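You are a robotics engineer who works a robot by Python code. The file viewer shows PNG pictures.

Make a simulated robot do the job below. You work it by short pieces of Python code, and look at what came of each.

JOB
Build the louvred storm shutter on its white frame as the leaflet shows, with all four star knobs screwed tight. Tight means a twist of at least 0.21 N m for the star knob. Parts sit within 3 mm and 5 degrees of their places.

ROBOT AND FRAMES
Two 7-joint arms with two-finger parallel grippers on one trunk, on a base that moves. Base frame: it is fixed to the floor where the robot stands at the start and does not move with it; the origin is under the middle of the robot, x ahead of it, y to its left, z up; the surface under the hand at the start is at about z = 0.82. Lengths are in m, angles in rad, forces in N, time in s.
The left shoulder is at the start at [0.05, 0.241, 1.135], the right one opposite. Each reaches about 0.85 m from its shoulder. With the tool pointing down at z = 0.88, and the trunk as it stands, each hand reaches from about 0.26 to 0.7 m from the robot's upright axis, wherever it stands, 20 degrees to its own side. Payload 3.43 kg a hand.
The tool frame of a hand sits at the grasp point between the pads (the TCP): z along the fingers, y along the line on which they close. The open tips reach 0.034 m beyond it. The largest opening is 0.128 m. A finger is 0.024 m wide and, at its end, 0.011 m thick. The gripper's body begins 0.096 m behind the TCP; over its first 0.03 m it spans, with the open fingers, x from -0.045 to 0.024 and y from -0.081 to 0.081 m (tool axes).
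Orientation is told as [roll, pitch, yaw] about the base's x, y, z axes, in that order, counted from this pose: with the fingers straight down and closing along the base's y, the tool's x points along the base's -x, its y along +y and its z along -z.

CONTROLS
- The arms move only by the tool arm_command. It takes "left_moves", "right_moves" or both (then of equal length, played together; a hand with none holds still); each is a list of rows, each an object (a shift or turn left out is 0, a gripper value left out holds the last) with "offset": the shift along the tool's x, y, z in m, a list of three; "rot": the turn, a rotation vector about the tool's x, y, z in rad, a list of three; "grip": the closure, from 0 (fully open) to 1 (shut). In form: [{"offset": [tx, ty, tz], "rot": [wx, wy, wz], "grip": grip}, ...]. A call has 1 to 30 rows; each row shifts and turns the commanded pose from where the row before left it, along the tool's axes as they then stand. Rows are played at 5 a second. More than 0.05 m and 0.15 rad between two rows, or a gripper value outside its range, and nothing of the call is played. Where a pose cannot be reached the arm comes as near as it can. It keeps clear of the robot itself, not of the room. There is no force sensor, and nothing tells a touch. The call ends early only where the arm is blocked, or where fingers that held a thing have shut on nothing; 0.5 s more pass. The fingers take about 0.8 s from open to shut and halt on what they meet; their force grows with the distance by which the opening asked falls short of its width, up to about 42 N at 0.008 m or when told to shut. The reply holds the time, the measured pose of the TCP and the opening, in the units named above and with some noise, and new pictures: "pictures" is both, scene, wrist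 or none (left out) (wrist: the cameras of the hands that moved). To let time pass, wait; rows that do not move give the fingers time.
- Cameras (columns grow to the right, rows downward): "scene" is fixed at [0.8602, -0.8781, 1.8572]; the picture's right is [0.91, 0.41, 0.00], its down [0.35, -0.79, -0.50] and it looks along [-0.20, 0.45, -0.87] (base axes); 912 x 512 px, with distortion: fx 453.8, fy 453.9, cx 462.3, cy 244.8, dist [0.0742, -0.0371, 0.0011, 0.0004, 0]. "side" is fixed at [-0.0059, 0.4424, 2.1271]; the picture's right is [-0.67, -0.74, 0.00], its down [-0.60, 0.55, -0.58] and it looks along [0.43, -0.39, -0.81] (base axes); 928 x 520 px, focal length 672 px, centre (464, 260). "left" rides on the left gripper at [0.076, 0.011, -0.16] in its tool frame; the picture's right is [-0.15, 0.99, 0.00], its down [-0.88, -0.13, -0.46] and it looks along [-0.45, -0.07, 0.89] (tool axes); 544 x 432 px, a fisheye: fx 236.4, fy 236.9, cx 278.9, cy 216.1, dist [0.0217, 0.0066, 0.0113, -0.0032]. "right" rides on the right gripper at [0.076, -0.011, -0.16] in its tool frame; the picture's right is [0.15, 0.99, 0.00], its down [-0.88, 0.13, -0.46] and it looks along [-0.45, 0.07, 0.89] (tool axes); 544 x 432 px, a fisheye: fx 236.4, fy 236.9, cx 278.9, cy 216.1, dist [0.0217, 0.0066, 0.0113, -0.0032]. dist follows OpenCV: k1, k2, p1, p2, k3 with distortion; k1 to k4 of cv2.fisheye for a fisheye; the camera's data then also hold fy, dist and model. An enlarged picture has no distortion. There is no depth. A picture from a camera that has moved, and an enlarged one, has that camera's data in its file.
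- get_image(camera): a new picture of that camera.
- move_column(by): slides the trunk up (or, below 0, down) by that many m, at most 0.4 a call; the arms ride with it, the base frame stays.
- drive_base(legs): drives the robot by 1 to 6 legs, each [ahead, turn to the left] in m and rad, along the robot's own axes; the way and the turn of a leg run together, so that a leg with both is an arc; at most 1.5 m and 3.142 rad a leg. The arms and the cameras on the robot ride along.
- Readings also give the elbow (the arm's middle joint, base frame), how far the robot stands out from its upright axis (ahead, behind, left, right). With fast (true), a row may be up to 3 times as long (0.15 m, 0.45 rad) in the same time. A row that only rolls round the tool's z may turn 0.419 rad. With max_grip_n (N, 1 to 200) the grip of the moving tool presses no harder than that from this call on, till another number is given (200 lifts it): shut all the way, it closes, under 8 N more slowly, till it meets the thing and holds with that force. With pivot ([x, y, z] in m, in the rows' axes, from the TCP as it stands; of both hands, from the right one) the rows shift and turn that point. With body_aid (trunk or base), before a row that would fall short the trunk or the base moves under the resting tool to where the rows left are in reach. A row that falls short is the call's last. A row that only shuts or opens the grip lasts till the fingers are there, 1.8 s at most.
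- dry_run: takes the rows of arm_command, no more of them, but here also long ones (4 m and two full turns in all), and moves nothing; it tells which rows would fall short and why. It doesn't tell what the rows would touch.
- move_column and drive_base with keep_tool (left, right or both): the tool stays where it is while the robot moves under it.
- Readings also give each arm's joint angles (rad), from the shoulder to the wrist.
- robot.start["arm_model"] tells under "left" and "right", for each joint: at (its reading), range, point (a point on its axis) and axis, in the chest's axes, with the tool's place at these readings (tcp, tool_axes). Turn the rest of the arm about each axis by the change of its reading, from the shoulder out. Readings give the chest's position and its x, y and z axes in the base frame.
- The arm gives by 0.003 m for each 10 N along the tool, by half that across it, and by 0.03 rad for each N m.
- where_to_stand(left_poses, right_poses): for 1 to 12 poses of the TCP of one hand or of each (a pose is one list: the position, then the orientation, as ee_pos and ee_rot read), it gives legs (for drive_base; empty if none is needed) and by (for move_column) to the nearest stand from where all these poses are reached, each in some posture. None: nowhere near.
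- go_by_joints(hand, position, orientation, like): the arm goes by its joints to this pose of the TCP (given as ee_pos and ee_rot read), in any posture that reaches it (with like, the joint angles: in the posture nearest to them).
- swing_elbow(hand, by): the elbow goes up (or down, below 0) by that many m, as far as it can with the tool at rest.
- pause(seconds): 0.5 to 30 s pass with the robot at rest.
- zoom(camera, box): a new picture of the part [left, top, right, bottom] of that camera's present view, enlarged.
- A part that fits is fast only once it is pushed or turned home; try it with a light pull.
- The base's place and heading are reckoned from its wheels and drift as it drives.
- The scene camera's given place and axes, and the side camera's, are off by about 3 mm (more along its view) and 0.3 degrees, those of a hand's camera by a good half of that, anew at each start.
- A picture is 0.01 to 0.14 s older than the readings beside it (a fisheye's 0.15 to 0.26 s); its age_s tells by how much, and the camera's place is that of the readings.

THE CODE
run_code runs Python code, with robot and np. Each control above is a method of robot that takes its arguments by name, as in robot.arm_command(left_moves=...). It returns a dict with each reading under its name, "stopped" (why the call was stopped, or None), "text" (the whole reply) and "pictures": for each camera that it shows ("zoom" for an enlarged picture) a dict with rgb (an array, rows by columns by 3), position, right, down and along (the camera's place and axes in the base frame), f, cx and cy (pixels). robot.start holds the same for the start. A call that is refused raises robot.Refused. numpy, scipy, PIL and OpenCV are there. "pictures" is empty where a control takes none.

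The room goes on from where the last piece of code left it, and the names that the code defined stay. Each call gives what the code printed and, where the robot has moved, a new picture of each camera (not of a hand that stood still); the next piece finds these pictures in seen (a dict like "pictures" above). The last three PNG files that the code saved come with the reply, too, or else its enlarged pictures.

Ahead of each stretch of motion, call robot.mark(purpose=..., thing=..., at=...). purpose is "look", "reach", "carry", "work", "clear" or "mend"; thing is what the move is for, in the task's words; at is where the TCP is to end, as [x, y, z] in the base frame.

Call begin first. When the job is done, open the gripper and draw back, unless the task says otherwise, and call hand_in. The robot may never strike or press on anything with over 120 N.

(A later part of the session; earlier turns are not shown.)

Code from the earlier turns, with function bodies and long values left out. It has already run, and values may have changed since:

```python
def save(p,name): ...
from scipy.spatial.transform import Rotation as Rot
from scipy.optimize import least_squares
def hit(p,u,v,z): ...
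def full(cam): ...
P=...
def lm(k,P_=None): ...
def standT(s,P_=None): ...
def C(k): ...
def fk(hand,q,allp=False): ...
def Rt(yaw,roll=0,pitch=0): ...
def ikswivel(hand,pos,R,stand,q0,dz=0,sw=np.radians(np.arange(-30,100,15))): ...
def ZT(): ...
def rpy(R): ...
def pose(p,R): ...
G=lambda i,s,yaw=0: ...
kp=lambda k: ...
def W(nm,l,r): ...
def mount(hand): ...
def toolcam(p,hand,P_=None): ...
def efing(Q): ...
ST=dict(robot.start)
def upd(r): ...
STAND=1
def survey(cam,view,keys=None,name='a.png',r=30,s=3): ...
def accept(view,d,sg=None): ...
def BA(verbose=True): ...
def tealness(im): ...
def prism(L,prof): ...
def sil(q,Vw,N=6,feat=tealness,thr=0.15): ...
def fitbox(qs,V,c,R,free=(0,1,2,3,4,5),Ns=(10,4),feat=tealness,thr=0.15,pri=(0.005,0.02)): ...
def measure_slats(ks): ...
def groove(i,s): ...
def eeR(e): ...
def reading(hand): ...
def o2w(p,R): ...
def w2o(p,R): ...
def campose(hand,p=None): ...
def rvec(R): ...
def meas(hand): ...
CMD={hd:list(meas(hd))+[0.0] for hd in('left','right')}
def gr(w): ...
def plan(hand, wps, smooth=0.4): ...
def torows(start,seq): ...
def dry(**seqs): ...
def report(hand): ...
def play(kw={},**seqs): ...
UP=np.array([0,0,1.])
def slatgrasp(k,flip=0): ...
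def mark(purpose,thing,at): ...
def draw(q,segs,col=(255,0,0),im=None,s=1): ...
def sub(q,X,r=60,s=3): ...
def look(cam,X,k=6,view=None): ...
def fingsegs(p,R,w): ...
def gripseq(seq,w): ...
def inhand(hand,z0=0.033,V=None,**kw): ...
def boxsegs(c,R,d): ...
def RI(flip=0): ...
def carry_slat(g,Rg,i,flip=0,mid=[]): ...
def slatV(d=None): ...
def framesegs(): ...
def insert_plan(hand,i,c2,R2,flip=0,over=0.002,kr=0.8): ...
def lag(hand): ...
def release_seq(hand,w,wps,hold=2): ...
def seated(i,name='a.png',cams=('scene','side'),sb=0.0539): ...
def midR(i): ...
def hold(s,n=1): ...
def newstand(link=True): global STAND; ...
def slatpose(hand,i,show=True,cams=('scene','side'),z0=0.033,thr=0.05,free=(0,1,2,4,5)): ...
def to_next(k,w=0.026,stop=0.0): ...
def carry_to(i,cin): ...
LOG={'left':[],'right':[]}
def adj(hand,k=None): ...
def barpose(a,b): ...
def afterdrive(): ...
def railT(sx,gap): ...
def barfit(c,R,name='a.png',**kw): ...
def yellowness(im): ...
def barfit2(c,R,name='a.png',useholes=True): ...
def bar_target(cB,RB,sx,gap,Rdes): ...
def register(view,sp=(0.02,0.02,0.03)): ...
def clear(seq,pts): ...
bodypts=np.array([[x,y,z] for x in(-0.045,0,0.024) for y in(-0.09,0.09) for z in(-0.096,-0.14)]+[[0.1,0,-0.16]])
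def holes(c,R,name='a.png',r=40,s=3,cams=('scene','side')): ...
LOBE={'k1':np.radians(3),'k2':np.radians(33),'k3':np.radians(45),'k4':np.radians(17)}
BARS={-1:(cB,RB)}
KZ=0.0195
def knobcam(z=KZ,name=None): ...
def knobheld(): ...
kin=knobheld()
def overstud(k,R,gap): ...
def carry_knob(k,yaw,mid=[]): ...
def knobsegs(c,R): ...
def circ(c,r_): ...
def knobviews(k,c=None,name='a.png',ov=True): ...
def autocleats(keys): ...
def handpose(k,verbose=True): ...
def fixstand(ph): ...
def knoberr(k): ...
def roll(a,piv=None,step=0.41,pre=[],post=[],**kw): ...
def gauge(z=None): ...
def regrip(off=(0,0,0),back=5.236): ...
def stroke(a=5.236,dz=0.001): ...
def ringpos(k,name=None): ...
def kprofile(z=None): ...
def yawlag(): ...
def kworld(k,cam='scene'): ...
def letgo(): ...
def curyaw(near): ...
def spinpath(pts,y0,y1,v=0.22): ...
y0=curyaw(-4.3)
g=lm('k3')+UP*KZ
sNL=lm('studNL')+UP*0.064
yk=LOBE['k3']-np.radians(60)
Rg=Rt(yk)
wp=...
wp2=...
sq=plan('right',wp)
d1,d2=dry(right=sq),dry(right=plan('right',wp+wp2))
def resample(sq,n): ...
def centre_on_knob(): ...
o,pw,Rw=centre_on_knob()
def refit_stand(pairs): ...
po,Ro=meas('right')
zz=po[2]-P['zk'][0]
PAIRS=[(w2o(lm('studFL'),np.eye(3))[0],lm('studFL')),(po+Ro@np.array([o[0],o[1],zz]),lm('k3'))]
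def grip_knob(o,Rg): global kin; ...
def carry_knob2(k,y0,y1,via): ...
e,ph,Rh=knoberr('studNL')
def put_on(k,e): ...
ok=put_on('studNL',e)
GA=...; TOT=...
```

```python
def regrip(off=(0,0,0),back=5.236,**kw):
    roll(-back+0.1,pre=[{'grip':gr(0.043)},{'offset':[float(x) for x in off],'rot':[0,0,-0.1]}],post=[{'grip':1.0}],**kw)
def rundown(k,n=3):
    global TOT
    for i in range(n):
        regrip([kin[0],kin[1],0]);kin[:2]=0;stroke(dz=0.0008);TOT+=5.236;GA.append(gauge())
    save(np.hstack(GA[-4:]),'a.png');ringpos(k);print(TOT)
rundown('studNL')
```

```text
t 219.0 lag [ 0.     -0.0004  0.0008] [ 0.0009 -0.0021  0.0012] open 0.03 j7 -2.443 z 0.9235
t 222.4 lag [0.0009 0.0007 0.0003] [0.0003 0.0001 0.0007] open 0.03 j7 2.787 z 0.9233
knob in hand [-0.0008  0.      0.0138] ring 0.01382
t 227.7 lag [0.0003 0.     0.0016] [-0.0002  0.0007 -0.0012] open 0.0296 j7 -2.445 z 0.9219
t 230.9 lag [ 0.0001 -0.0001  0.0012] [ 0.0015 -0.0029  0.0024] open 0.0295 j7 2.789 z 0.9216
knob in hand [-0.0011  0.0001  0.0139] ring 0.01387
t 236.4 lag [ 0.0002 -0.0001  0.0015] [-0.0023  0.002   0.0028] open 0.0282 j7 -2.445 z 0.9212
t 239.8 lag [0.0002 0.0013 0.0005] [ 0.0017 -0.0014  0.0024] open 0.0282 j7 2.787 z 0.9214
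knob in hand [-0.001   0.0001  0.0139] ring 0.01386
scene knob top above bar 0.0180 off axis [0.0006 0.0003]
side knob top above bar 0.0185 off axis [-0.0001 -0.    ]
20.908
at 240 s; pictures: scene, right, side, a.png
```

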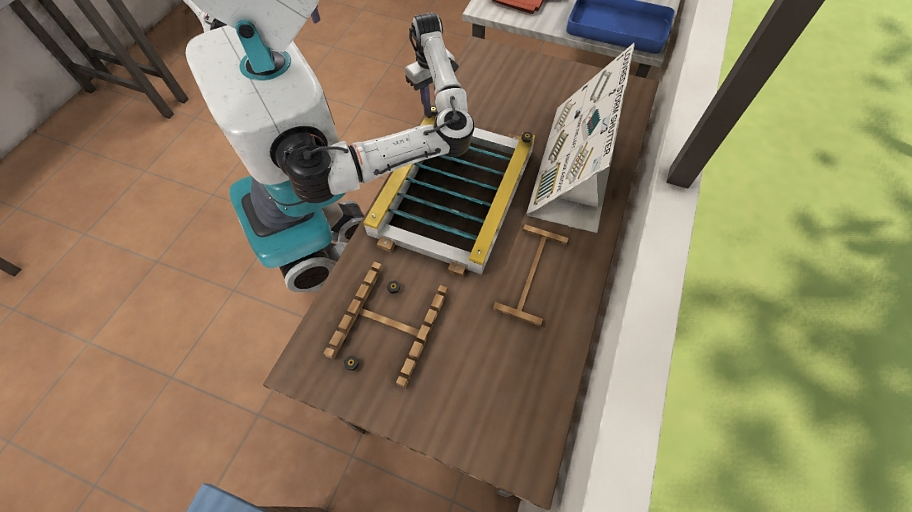

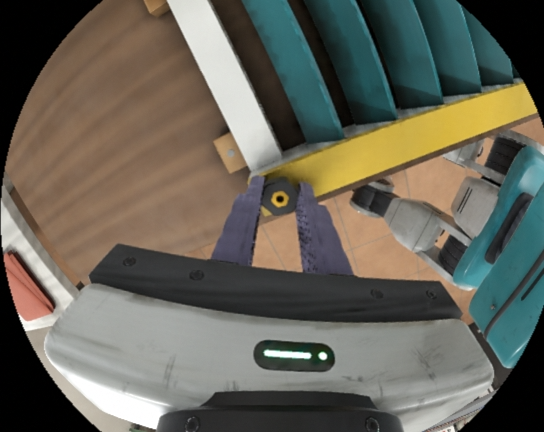

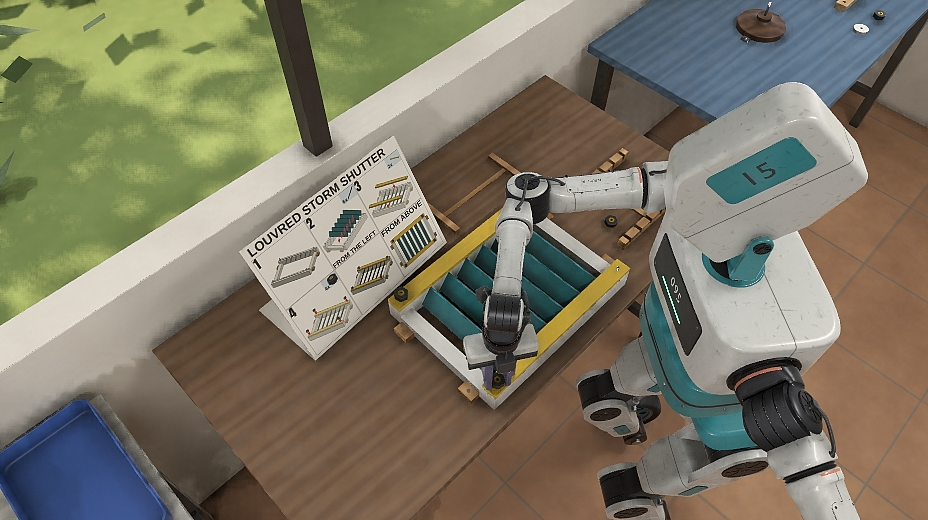

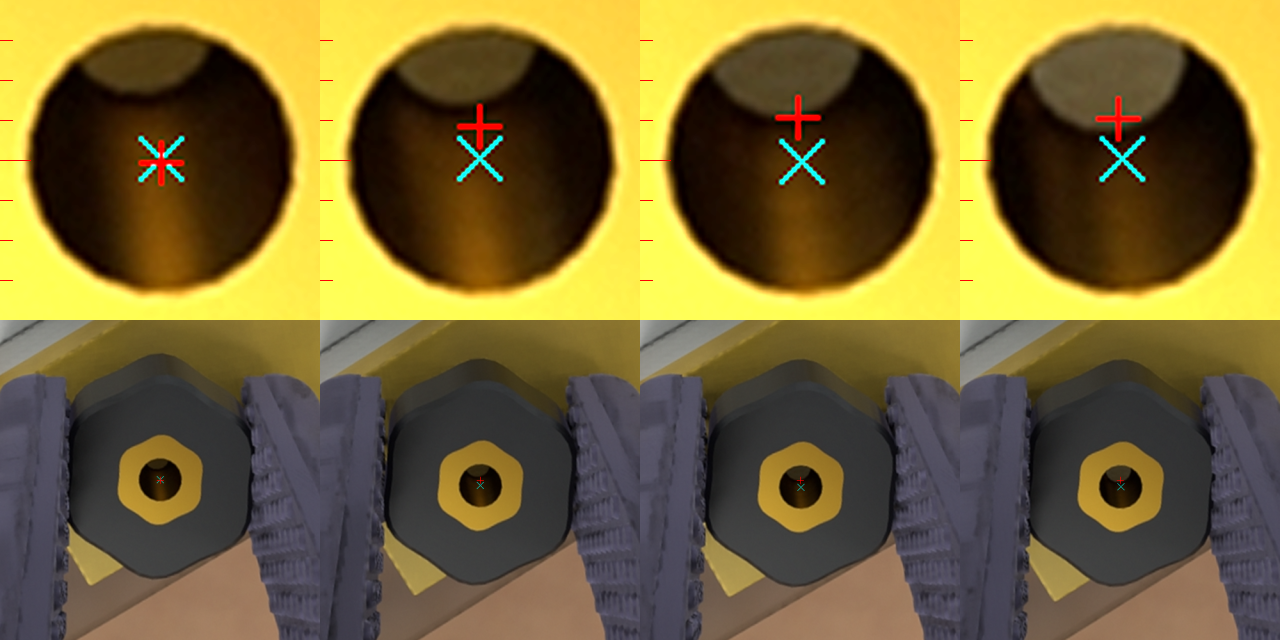

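```python
def tighten(k,back=np.radians(319)):
    global TOT
    regrip([0,0,0],back,max_grip_n=38);a0=kprofile()[0]
    a=25.0-TOT;roll(a-0.1,pre=[{'offset':[0,0,0.0006],'rot':[0,0,0.1]}],post=[{}]);TOT+=a
    base=yawlag().mean();print('base',base,a0,kprofile()[0])
    st=0.45
    while True:
        if ST['right_joint angles'][6]+st>2.93: print('wrist at its end');break
        roll(st,step=0.24,post=[{},{}]);TOT+=st;l=yawlag().mean();a1,im=kprofile();print('  total',round(TOT,2),'give',round(base-l,4),'knob angle',a1)
        if base-l>0.0135 or abs(a1-a0)>9 or TOT>26.6: break
        st=0.16 if base-l>0.005 else 0.25
    save(im,'a.png');ringpos(k)
tighten('studNL')
```

```text
t 245.0 lag [0.001  0.0008 0.001 ] [-0.0011  0.0047 -0.0025] open 0.0281 j7 -2.782 z 0.9209
t 247.7 lag [0.001  0.0009 0.0013] [-0.003   0.0074 -0.0041] open 0.0281 j7 1.309 z 0.92
base -0.004109255530990203 -25.0 -24.5
t 248.6 lag [0.0014 0.0005 0.0012] [-0.0037  0.003  -0.0089] open 0.028 j7 1.749 z 0.9201
  total 25.45 give 0.0048 knob angle -26.5
t 249.5 lag [0.0015 0.0008 0.0012] [-0.0016  0.0003 -0.0138] open 0.0278 j7 1.993 z 0.9201
  total 25.7 give 0.0097 knob angle -24.5
t 250.2 lag [0.0006 0.0004 0.0013] [-0.0016  0.0013 -0.0203] open 0.0278 j7 2.147 z 0.92
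  total 25.86 give 0.0162 knob angle -23.5
at 250 s; pictures: scene, right, side, a.png
```

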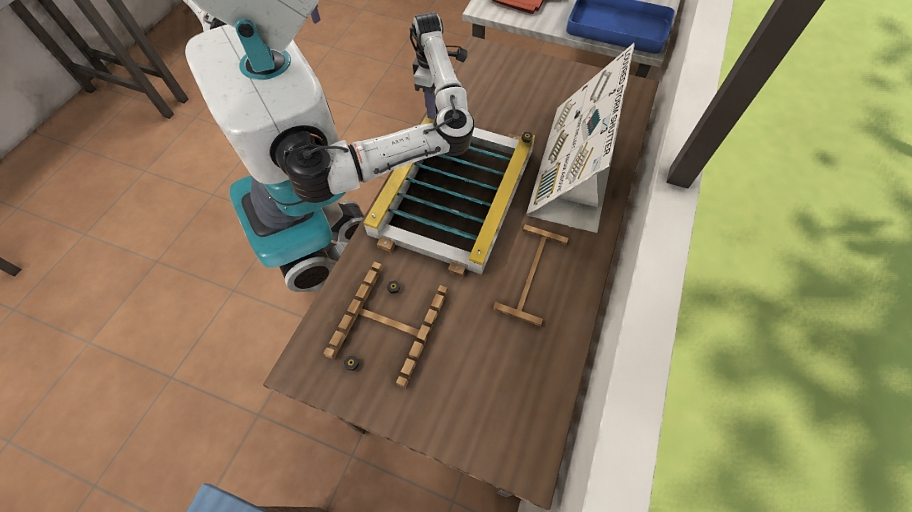

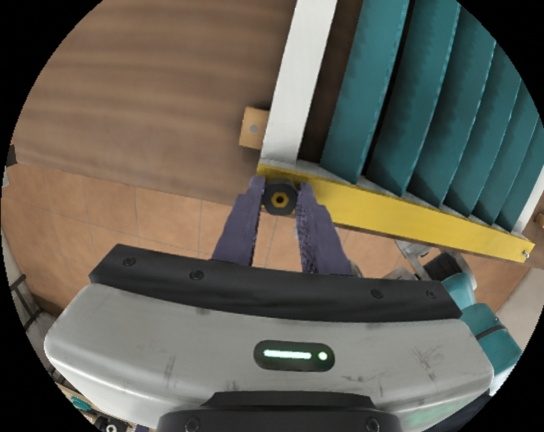

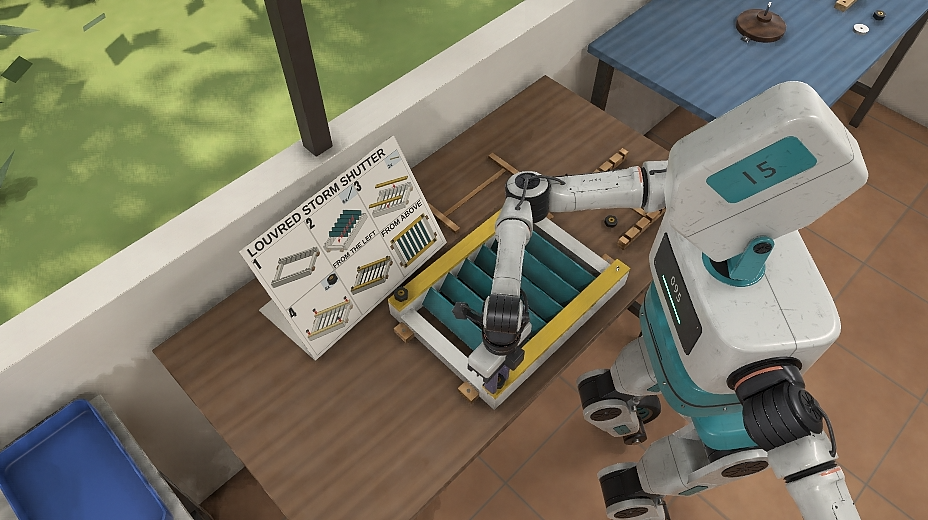

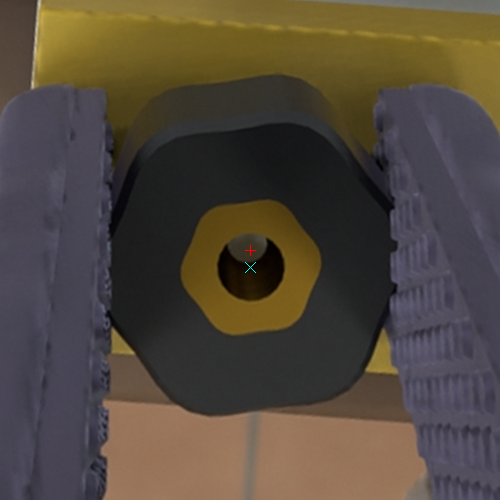

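```python
letgo();LOG['right']=[];adj('right')
pw,Rw=o2w(*CMD['right'][:2]);y0=curyaw(-3.03)
sq=plan('right',[(pw+UP*0.02,Rw,None,0.1),(pw+[0.015,-0.01,0.045],Rt(y0+0.4),None,0.1)],0.3);print(dry(right=sq))
play(right=sq)
g=lm('k2')+UP*KZ;mark('reach','star knob',g)
r=upd(robot.drive_base(legs=[[-0.07,-0.66]]));print(r['text'])
afterdrive()
survey('right','right20',['clNL','clFL','clNR','studNR','clFR','studFR','k2','k4'],name='a.png',r=60,s=1.5);ringpos('studNL');ringpos('studFL')
```

```text
lag held [-0.0204 -0.0203] free [-0.0014 -0.0019]
adj [ 0.0008  0.0002 -0.0006 -0.0006 -0.0005  0.0011]
every row is in reach
right cmd(w) [ 0.391  -0.003   0.9657] [ 0.      0.     -2.6343] | read-cmd [-0.0003 -0.0014 -0.0005] [ 0.001  -0.0017 -0.0017] | cam-cmd [ 0.0006 -0.0009  0.0009] [ 0.0011 -0.0042 -0.0002] | open 0.0477 q [1.607, 0.197, -1.403, 1.506, -1.548, 1.747, 1.765] chest [0.1191, -0.3679, 1.1344] t 252.5
time: 254.9
left_ee_pos: [0.1831, 0.1591, 0.9907]
left_ee_rot: [-0.002, 0.003, 0.715]
left_opening: 0.0586
left_joint angles: [2.236, 1.796, -1.808, 1.991, 1.614, -2.004, 0.634]
left_elbow: [-0.0854, 0.1191, 1.0976]
right_ee_pos: [0.4975, -0.2742, 0.9651]
right_ee_rot: [0.0, 0.002, 2.991]
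right_opening: 0.0477
right_joint angles: [1.607, 0.197, -1.403, 1.503, -1.548, 1.749, 1.766]
right_elbow: [0.4895, -0.5693, 1.1475]
trunk travel left (down, up): [-0.305, 0.096]
robot x, y, heading: [0.0676, -0.4086, 0.303]
stands out: [0.549, 0.28, 0.602, 0.343]
chest position: [0.0641, -0.4082, 1.1344]
chest axes: [[0.9539, 0.3001, -0.0001], [-0.3001, 0.9539, 0.0001], [0.0002, -0.0001, 1.0]]
side knob top above bar 0.0178 off axis [-0.0001 -0.0001]
scene knob top above bar 0.0180 off axis [0.0001 0.    ]
side knob top above bar 0.0181 off axis [0. 0.]
at 255 s; pictures: scene, right, left, side, a.png
```

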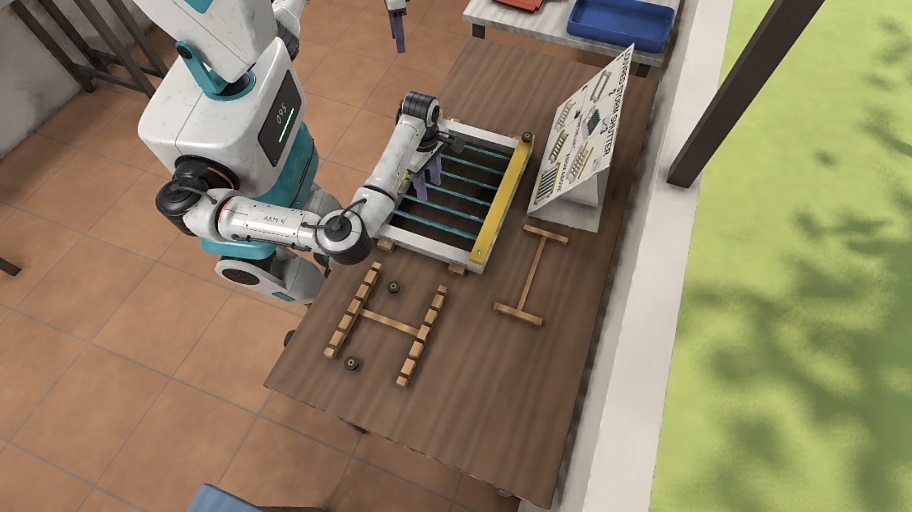

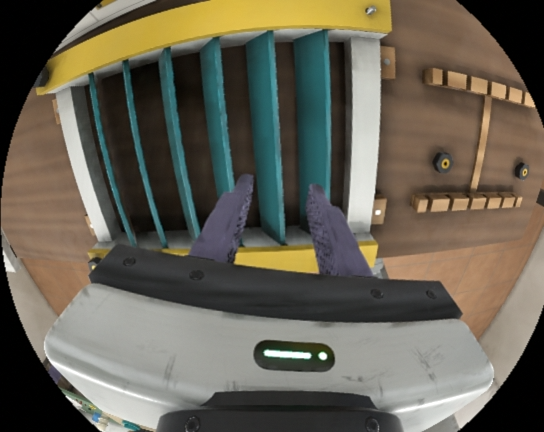

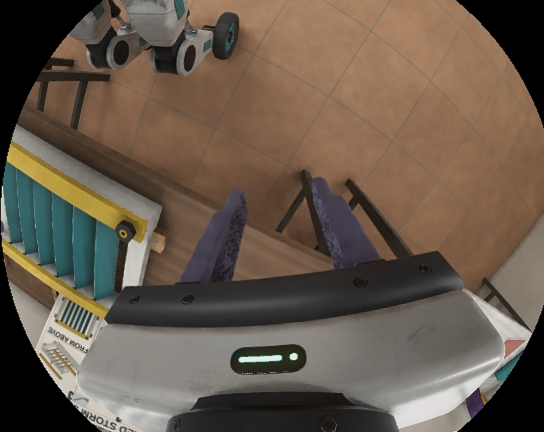

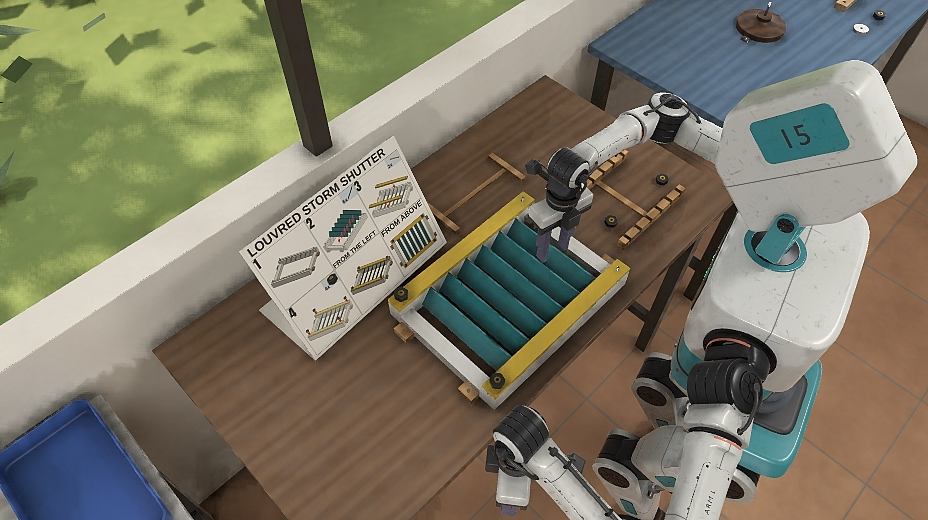

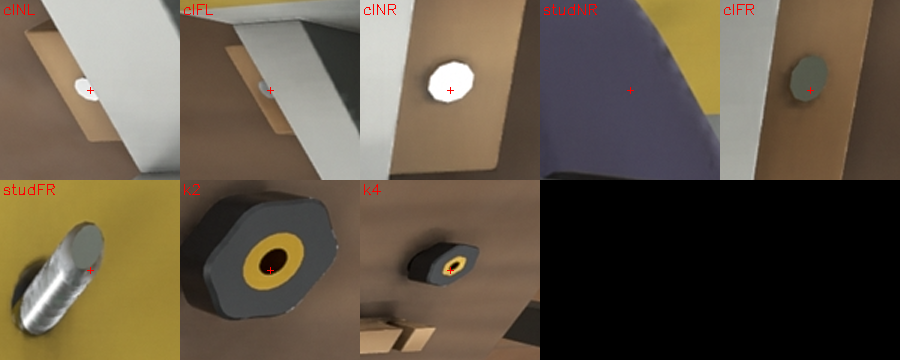

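```python
accept('right20',{'clNR':(451,81.5),'clFR':(808.5,77.5),'studFR':(87,246),'k2':(273.5,261.5),'k4':(454.5,265.5)},0.9);register('right20')
for sx in(1,-1): BARS[sx]=barfit2(*BARS[sx],None,False)
def goto_knob(k,y0,yk,via,lift=0.0):
    pw,Rw=o2w(*CMD['right'][:2]);g=lm(k)+UP*KZ;Rg=Rt(yk)
    wp=([(pw+UP*lift,Rw,None,0.1)] if lift else [])+[w[:4]+(1.25,) for w in spinpath([pw+UP*lift]+via+[g+UP*0.06],y0,yk)]+[(g+UP*0.024,Rg,None,0.1)]
    sq=plan('right',wp);d=dry(right=sq+[(sq[-1][0]-UP*0.025,)+sq[-1][1:]]);print(len(sq),d);assert 'every' in d
    mark('reach','star knob',g)
    play(right=hold(sq),kw=dict(fast=True));adj('right');return Rg
yk=LOBE['k2']-np.radians(60)
Rg=goto_knob('k2',curyaw(-3.3),yk,[[0.515,-0.45,0.955]])
o,pw,Rw=centre_on_knob();print(Rw.T@(lm('k2')-pw))
```

```text
stand [ 0.0063 -0.0039 -0.0081] view [-0.     -0.0002  0.0005  0.0001 -0.0008 -0.0004] res [ 0.3 -0.1  0.4 -0.1 -0.2  0.1 -0.2 -0.4 -0.6  0.4]
holes [] [] [46, 70, 76, 65] 0.22 shift [-0.      0.0001  0.0001  0.0006 -0.0003] ends in frame [0.1427 0.1973 0.8838] [ 0.1444 -0.1958  0.8834]
holes [] [] [7, 11, 96, 52] 0.29 shift [ 0.     -0.0001 -0.0002  0.0006 -0.0002] ends in frame [-0.1436  0.196   0.8832] [-0.1431 -0.1971  0.8831]
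16 every row is in reach
right cmd(w) [ 0.5164 -0.5206  0.8808] [ 0.      0.     -0.4712] | read-cmd [ 0.0015 -0.0012  0.0007] [-0.      0.0022 -0.0009] | cam-cmd [ 0.0004 -0.0006  0.0002] [-0.0001  0.0036 -0.0007] | open 0.0477 q [1.368, 0.983, -1.389, 2.072, -1.662, 1.635, -1.297] chest [0.0639, -0.4081, 1.134] t 258.4
adj [ 0.0008 -0.0008  0.0004 -0.      0.0019 -0.0005]
0.04392228136043852 [0.0028 0.0007 0.014 ]
[0.0012 0.0005 0.0439]
at 258 s; pictures: scene, right, side, a.png
```

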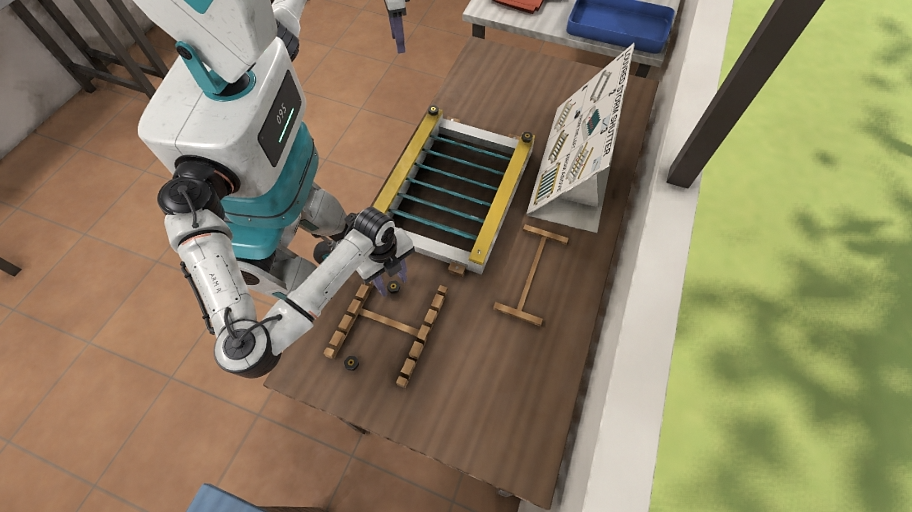

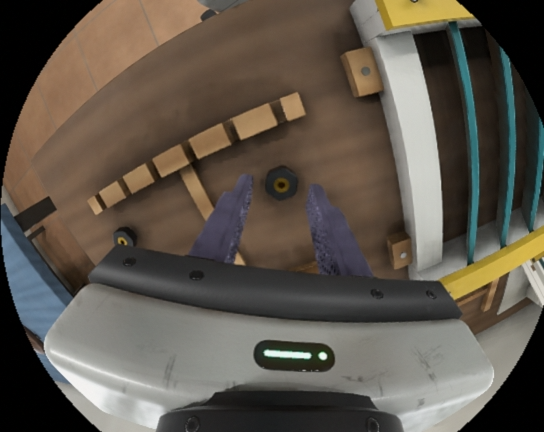

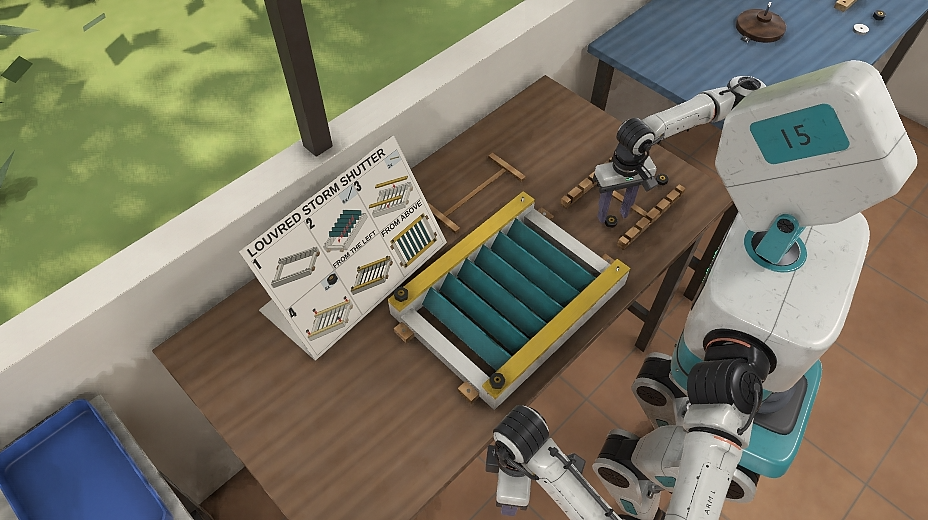

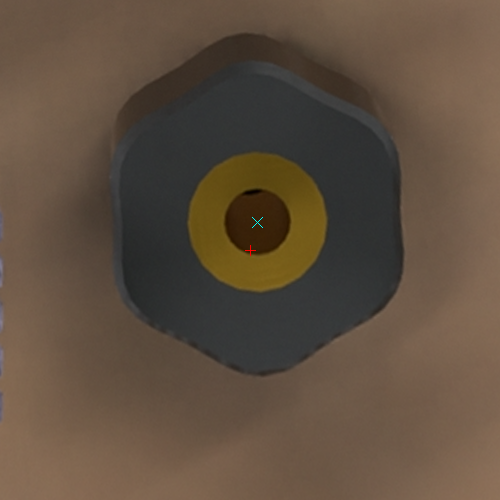

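```python
def unstale(o,d):
    c=toolcam(full('right'),'right')['position'];s=d/o[2];return np.r_[c[:2]+(o[:2]-c[:2])*s,s]
print(o[2],unstale(o,0.01422))
o2=(unstale(o,0.01422)[:2]+(Rw.T@(lm('k2')-pw))[:2])/2;print(o2)
grip_knob(o2,Rg)
carry_knob2('studNR',yk,1.22,[[0.50,-0.505,0.955]])
print(knobcam(kin[2])[0])
print(robot.dry_run(right_moves=[{'offset':[0,0,0.012]}]+[{'rot':[0,0,0.4]}]*13)['text'])
e,ph,Rh=knoberr('studNR');knobviews('studNR',ph+Rh@kin)
```

```text
0.014043221606313466 [0.0019 0.0008 1.0126]
[0.0015 0.0007]
right cmd(w) [ 0.5162 -0.5201  0.8568] [ 0.      0.     -0.4712] | read-cmd [-0.0006  0.0024 -0.0006] [ 0.0009  0.004  -0.0029] | cam-cmd [-0.0016  0.0009 -0.0009] [ 0.0007  0.0047 -0.0007] | open 0.0302 q [1.321, 0.976, -1.415, 2.063, -1.716, 1.592, -1.297] chest [0.0639, -0.4082, 1.1341] t 260.9
adj [-0.0006  0.0008 -0.0004  0.0004  0.0023 -0.0009]
in hand [-0.     -0.0001  0.0187]
18 every row is in reach 0.2496170065090421
right cmd(w) [ 0.3939 -0.3855  0.935 ] [0.   0.   1.22] | read-cmd [-0.0009 -0.0017 -0.0005] [-0.002  -0.0025 -0.0011] | cam-cmd [ 0.0005 -0.0008  0.0006] [-0.0011 -0.0036 -0.0017] | open 0.0302 q [1.536, 0.475, -1.405, 2.178, -1.513, 1.714, -2.358] chest [0.0639, -0.4082, 1.1344] t 264.8
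adj [-0.0001 -0.0005 -0.0001 -0.0002 -0.0007 -0.0002]
[5.411, -0.524]
[-0.     -0.0001  0.0142]
every row is in reach
hand shift [-0.0005 -0.0003  0.0008 -0.0001 -0.0008 -0.0006] ['clNR', 'clFR'] res [ 0.  -0.2 -0.6  0.3] [73]
knob bottom - stud [-0.0006 -0.0016  0.0039] tilt [-0.0042  0.0003]
at 265 s; pictures: scene, right, side, a.png
```

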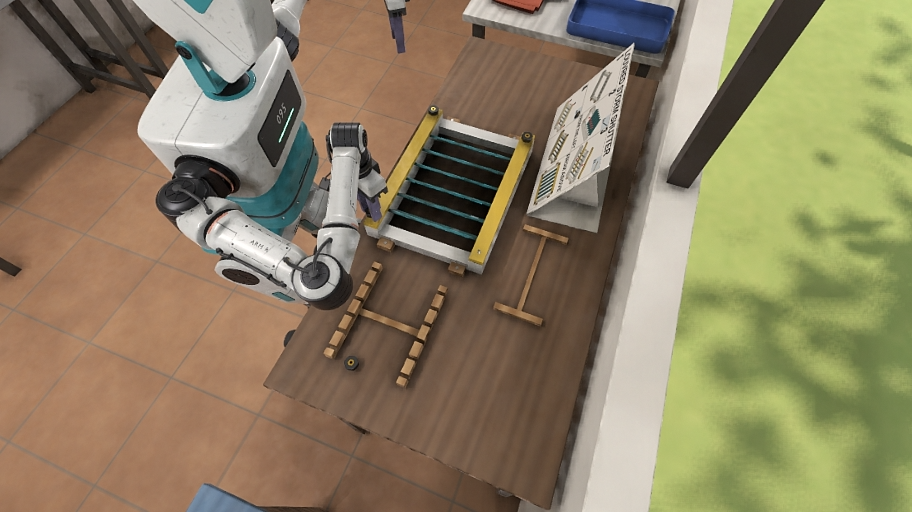

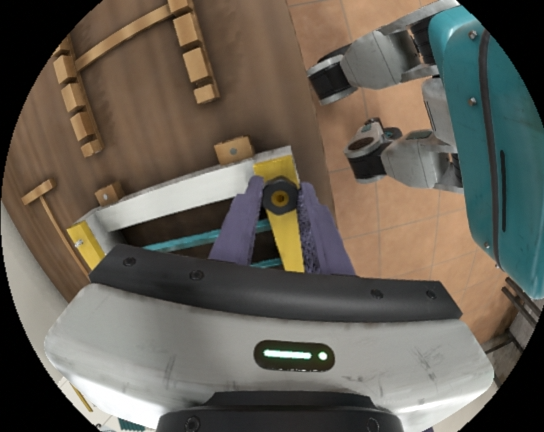

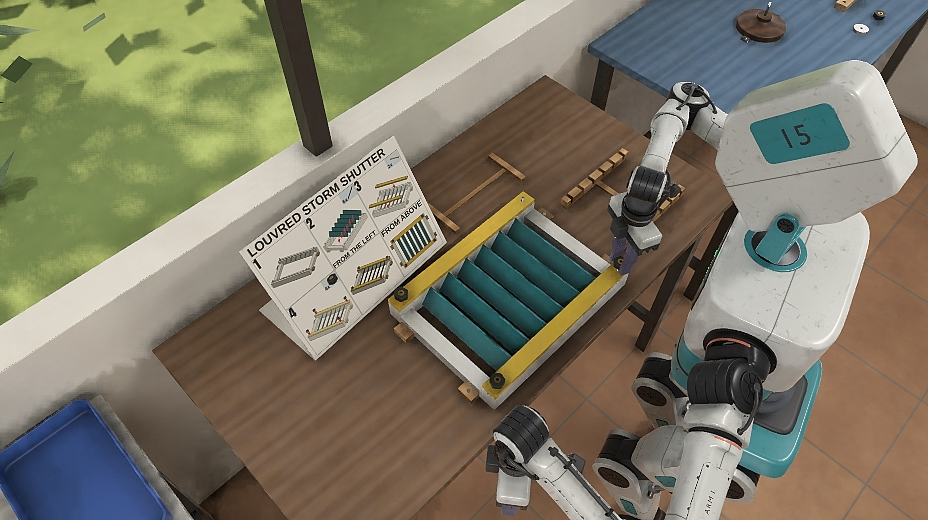

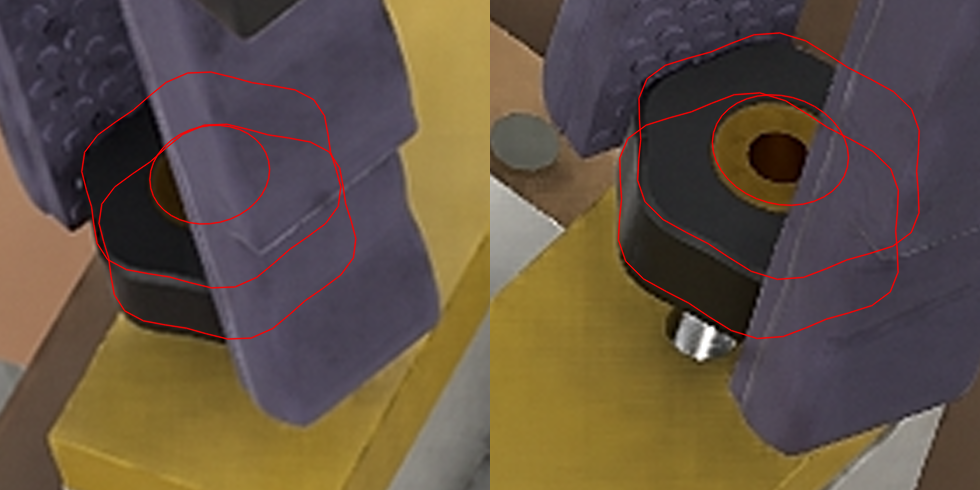

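```python
fixstand(ph);e=np.array([-0.0006,-0.0015,0.003])
ok=put_on('studNR',e);print(ok)
if ok:
    mark('work','star knob',overstud('studNR',Rt(0),-0.012))
    GA=[gauge()];roll(5.1,kin,post=[{}]);GA.append(gauge());TOT=5.1
    save(np.hstack(GA),'b.png');ringpos('studNR')
```

```text
right cmd(w) [ 0.3938 -0.3848  0.9284] [-0.0007 -0.0001  1.2198] | read-cmd [-0.0022  0.0014 -0.001 ] [ 0.0001 -0.0025 -0.001 ] | cam-cmd [-0.0004 -0.0016 -0.0008] [-0.0027 -0.003  -0.0035] | open 0.0302 q [1.522, 0.471, -1.419, 2.173, -1.536, 1.705, -2.361] chest [0.0639, -0.4082, 1.1344] t 266.1
[0.0005 0.0012 0.0009]
hand shift [ 0.0018 -0.0003  0.0009 -0.0001 -0.0009 -0.0007] ['clNR', 'clFR'] res [ 0.1 -0.1 -0.6  0.3] [74]
knob bottom - stud [ 0.0006  0.0003 -0.0035] tilt [-0.0046  0.0001]
[-0.     -0.0001  0.0142]
right cmd(w) [ 0.3936 -0.3849  0.9222] [-0.0007 -0.0001  1.2198] | read-cmd [-0.0001  0.0001  0.0019] [ 0.0007 -0.0037 -0.005 ] | cam-cmd [-0.0003 -0.0007  0.0032] [-0.0011 -0.0023 -0.0032] | open 0.0302 q [1.517, 0.473, -1.424, 2.175, -1.545, 1.7, -2.361] chest [0.0633, -0.4089, 1.1343] t 266.9
(array([ 0.0003,  0.0001, -0.0025]), array([ 0.0029, -0.0008,  0.0041]))
hand shift [ 0.0003 -0.0006  0.     -0.0001 -0.0001  0.0015] ['clNR'] res [-0.2 -0.1] [83]
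knob bottom - stud [-0.0001 -0.0003 -0.0072] tilt [-0.0038 -0.0008]
True
knob in hand [ 0.     -0.0001  0.0142] ring 0.01415
t 270.0 lag [-0.0005  0.0007 -0.0017] [-0.0016  0.0033 -0.0032] open 0.0302 j7 2.728 z 0.924
knob in hand [-0.     -0.0001  0.0143] ring 0.01426
scene knob top above bar 0.0214 off axis [-0.0001 -0.0001]
side knob top above bar 0.0210 off axis [-0.0001 -0.    ]
at 270 s; pictures: scene, right, side, a.png, b.png
```

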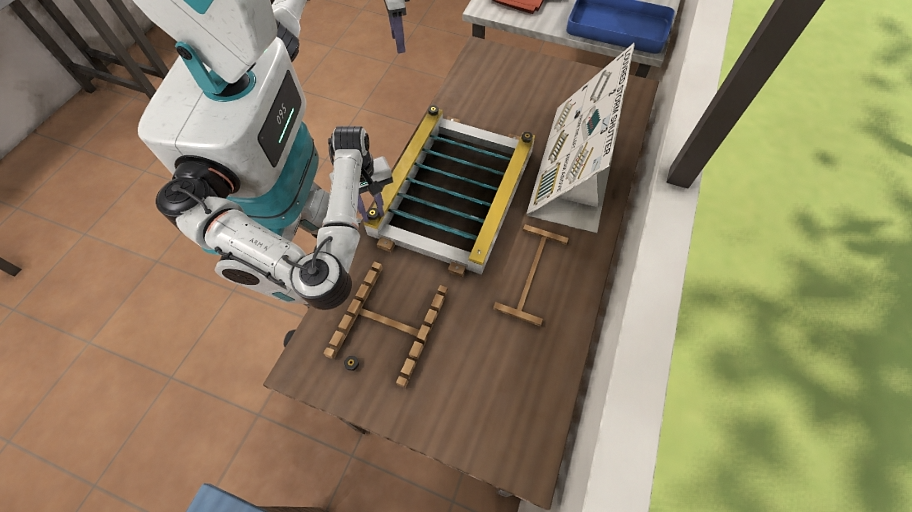

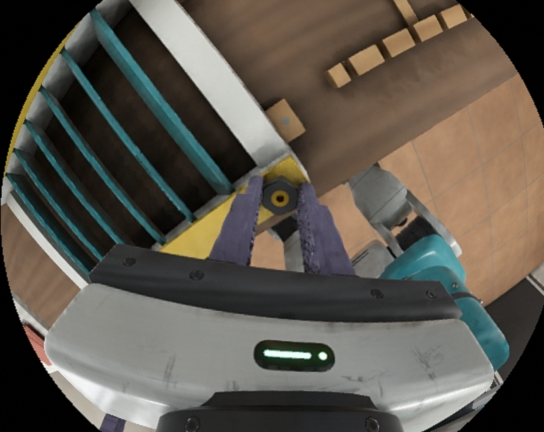

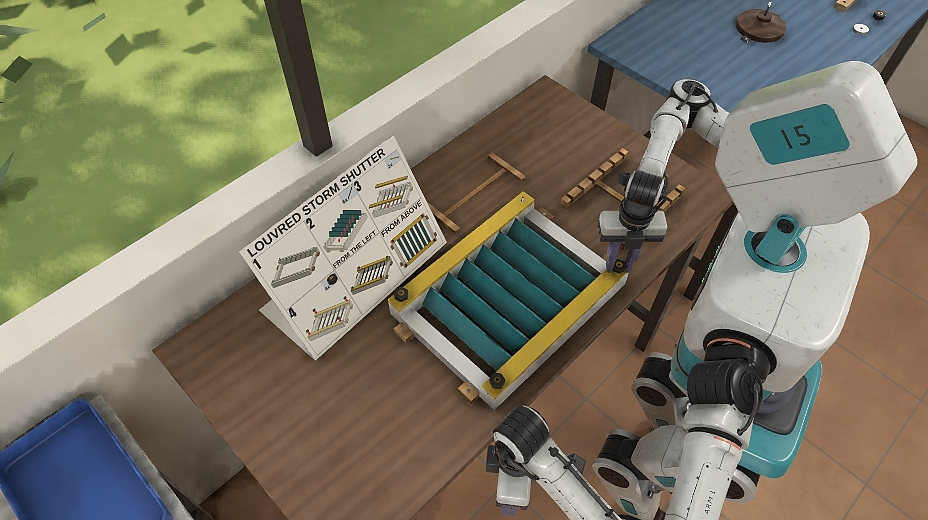

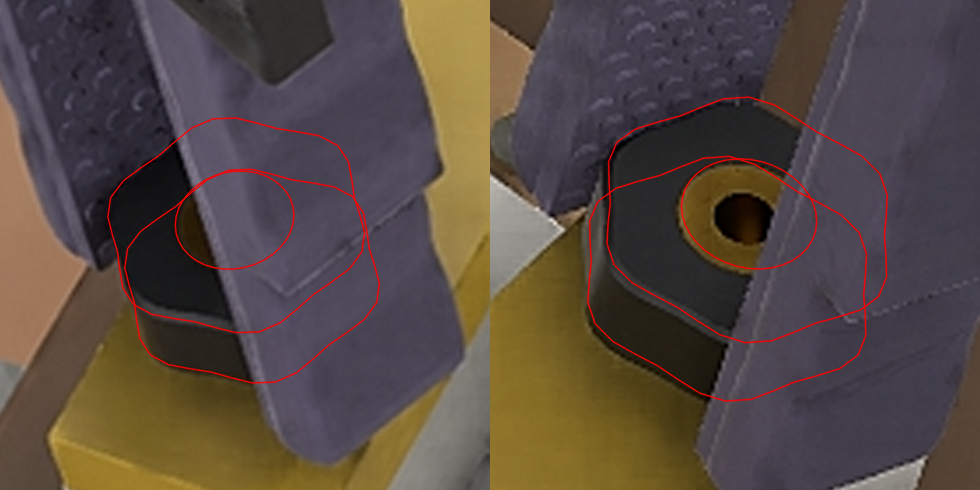

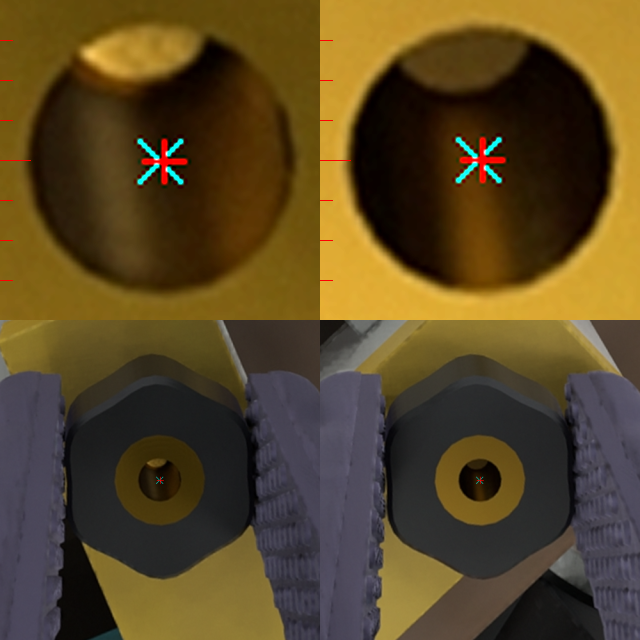

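```python
def rundown(k,n=3,dz0=0.0):
    global TOT
    W_=[ST['right_opening']]
    for i in range(n):
        regrip([kin[0],kin[1],dz0 if i==0 else 0]);kin[:2]=0;stroke(dz=0.0008);TOT+=5.236;GA.append(gauge());W_.append(ST['right_opening'])
    save(np.hstack(GA[-4:]),'a.png');ringpos(k)
    ph_=np.arange(0,45,1.);cost=[np.sum((0.0283+0.0001*np.abs((300*np.arange(n+1)-p+22.5)%45-22.5)-W_)**2) for p in ph_]
    p=ph_[int(np.argmin(cost))];b=(p-300*n-283)%45+283;print(TOT,W_,'flat phase',p,'back',b);return b
bk=rundown('studNR',dz0=-0.001)
```

```text
t 275.4 lag [ 0.0013  0.0007 -0.0003] [ 0.0013  0.0008 -0.006 ] open 0.0287 j7 -2.508 z 0.9235
t 279.2 lag [-0.0007  0.0002  0.0009] [ 0.0016 -0.0001  0.0027] open 0.0281 j7 2.735 z 0.9216
knob in hand [-0.0004  0.      0.0144] ring 0.01436
t 285.1 lag [ 0.0015  0.0009 -0.0017] [-0.0014 -0.0019 -0.0063] open 0.0296 j7 -2.512 z 0.9241
t 288.4 lag [ 0.0005  0.0005 -0.0009] [-0.0022  0.0045  0.0023] open 0.0296 j7 2.735 z 0.9225
knob in hand [-0.0001 -0.0001  0.0143] ring 0.01427
t 293.3 lag [0.0005 0.0007 0.001 ] [ 0.0005 -0.001  -0.0041] open 0.0303 j7 -2.508 z 0.9206
t 296.5 lag [0.0001 0.0004 0.0017] [ 0.001  -0.0012 -0.0014] open 0.0301 j7 2.73 z 0.9191
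knob in hand [-0.0006 -0.      0.0143] ring 0.01434
scene knob top above bar 0.0190 off axis [-0.0001 -0.0001]
side knob top above bar 0.0185 off axis [-0. -0.]
20.808 [0.0302, 0.0281, 0.0296, 0.0301] flat phase 28.0 back 298.0
at 297 s; pictures: scene, right, side, a.png
```

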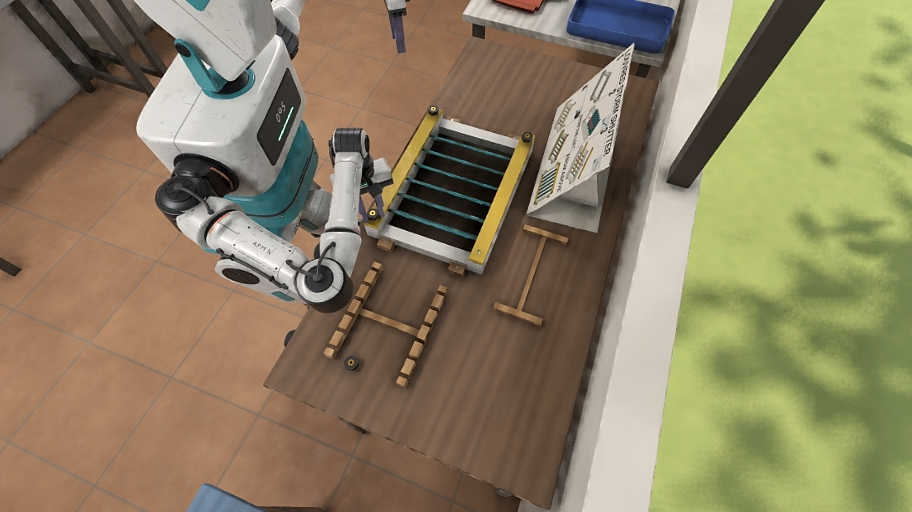

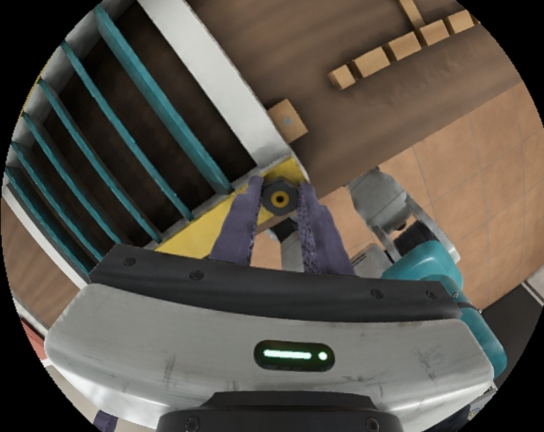

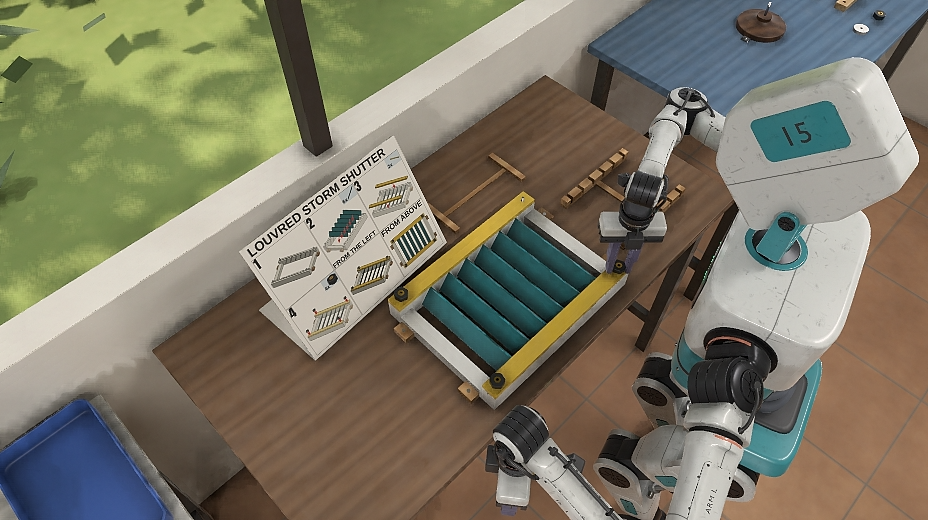

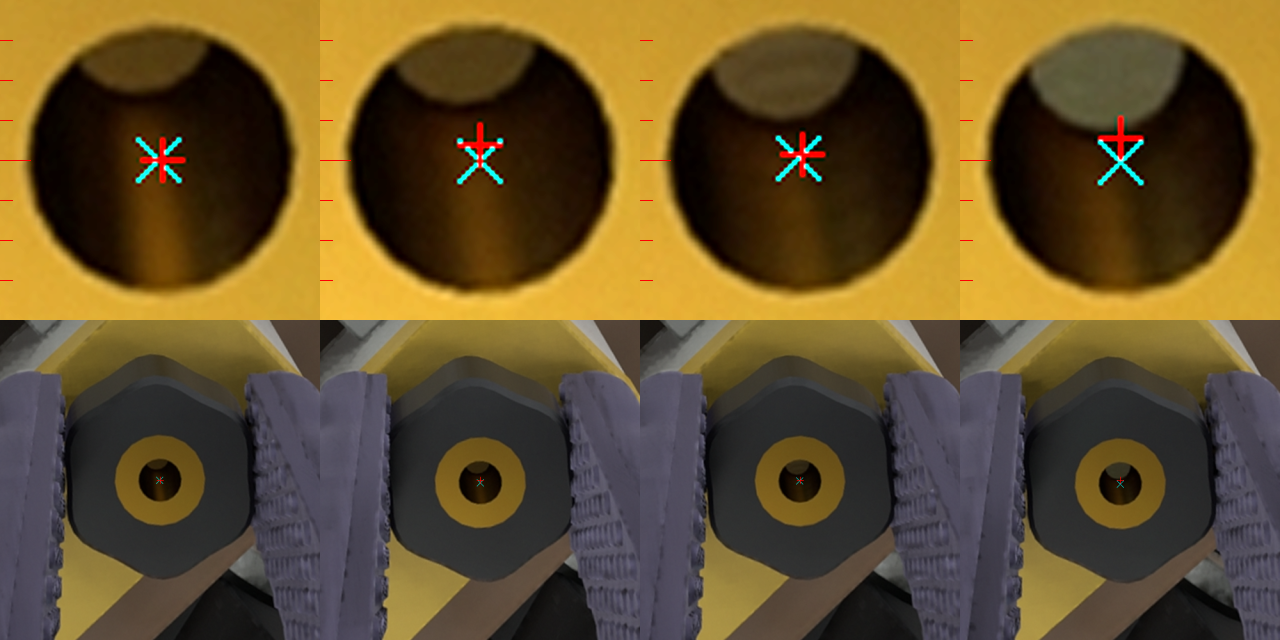

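```python
tighten('studNR',np.radians(bk))
```

```text
t 301.4 lag [0.0011 0.0008 0.0008] [ 0.0002 -0.0024 -0.0042] open 0.0279 j7 -2.471 z 0.92
t 304.0 lag [-0.0009 -0.      0.0011] [ 0.0019 -0.0049  0.0001] open 0.0279 j7 1.717 z 0.9191
base 0.00012785770609180915 6.5 6.5
t 304.9 lag [-0.0006  0.0001  0.0014] [ 0.0034 -0.0013 -0.0046] open 0.0279 j7 2.164 z 0.9189
  total 25.45 give 0.0047 knob angle 7.0
t 305.8 lag [-0.0009  0.0006  0.0013] [ 0.0007  0.0004 -0.0148] open 0.0279 j7 2.407 z 0.919
  total 25.7 give 0.0149 knob angle -30.0
scene knob top above bar 0.0182 off axis [-0. -0.]
side knob top above bar 0.0179 off axis [-0.0013 -0.0006]
at 306 s; pictures: scene, right, side, a.png
```

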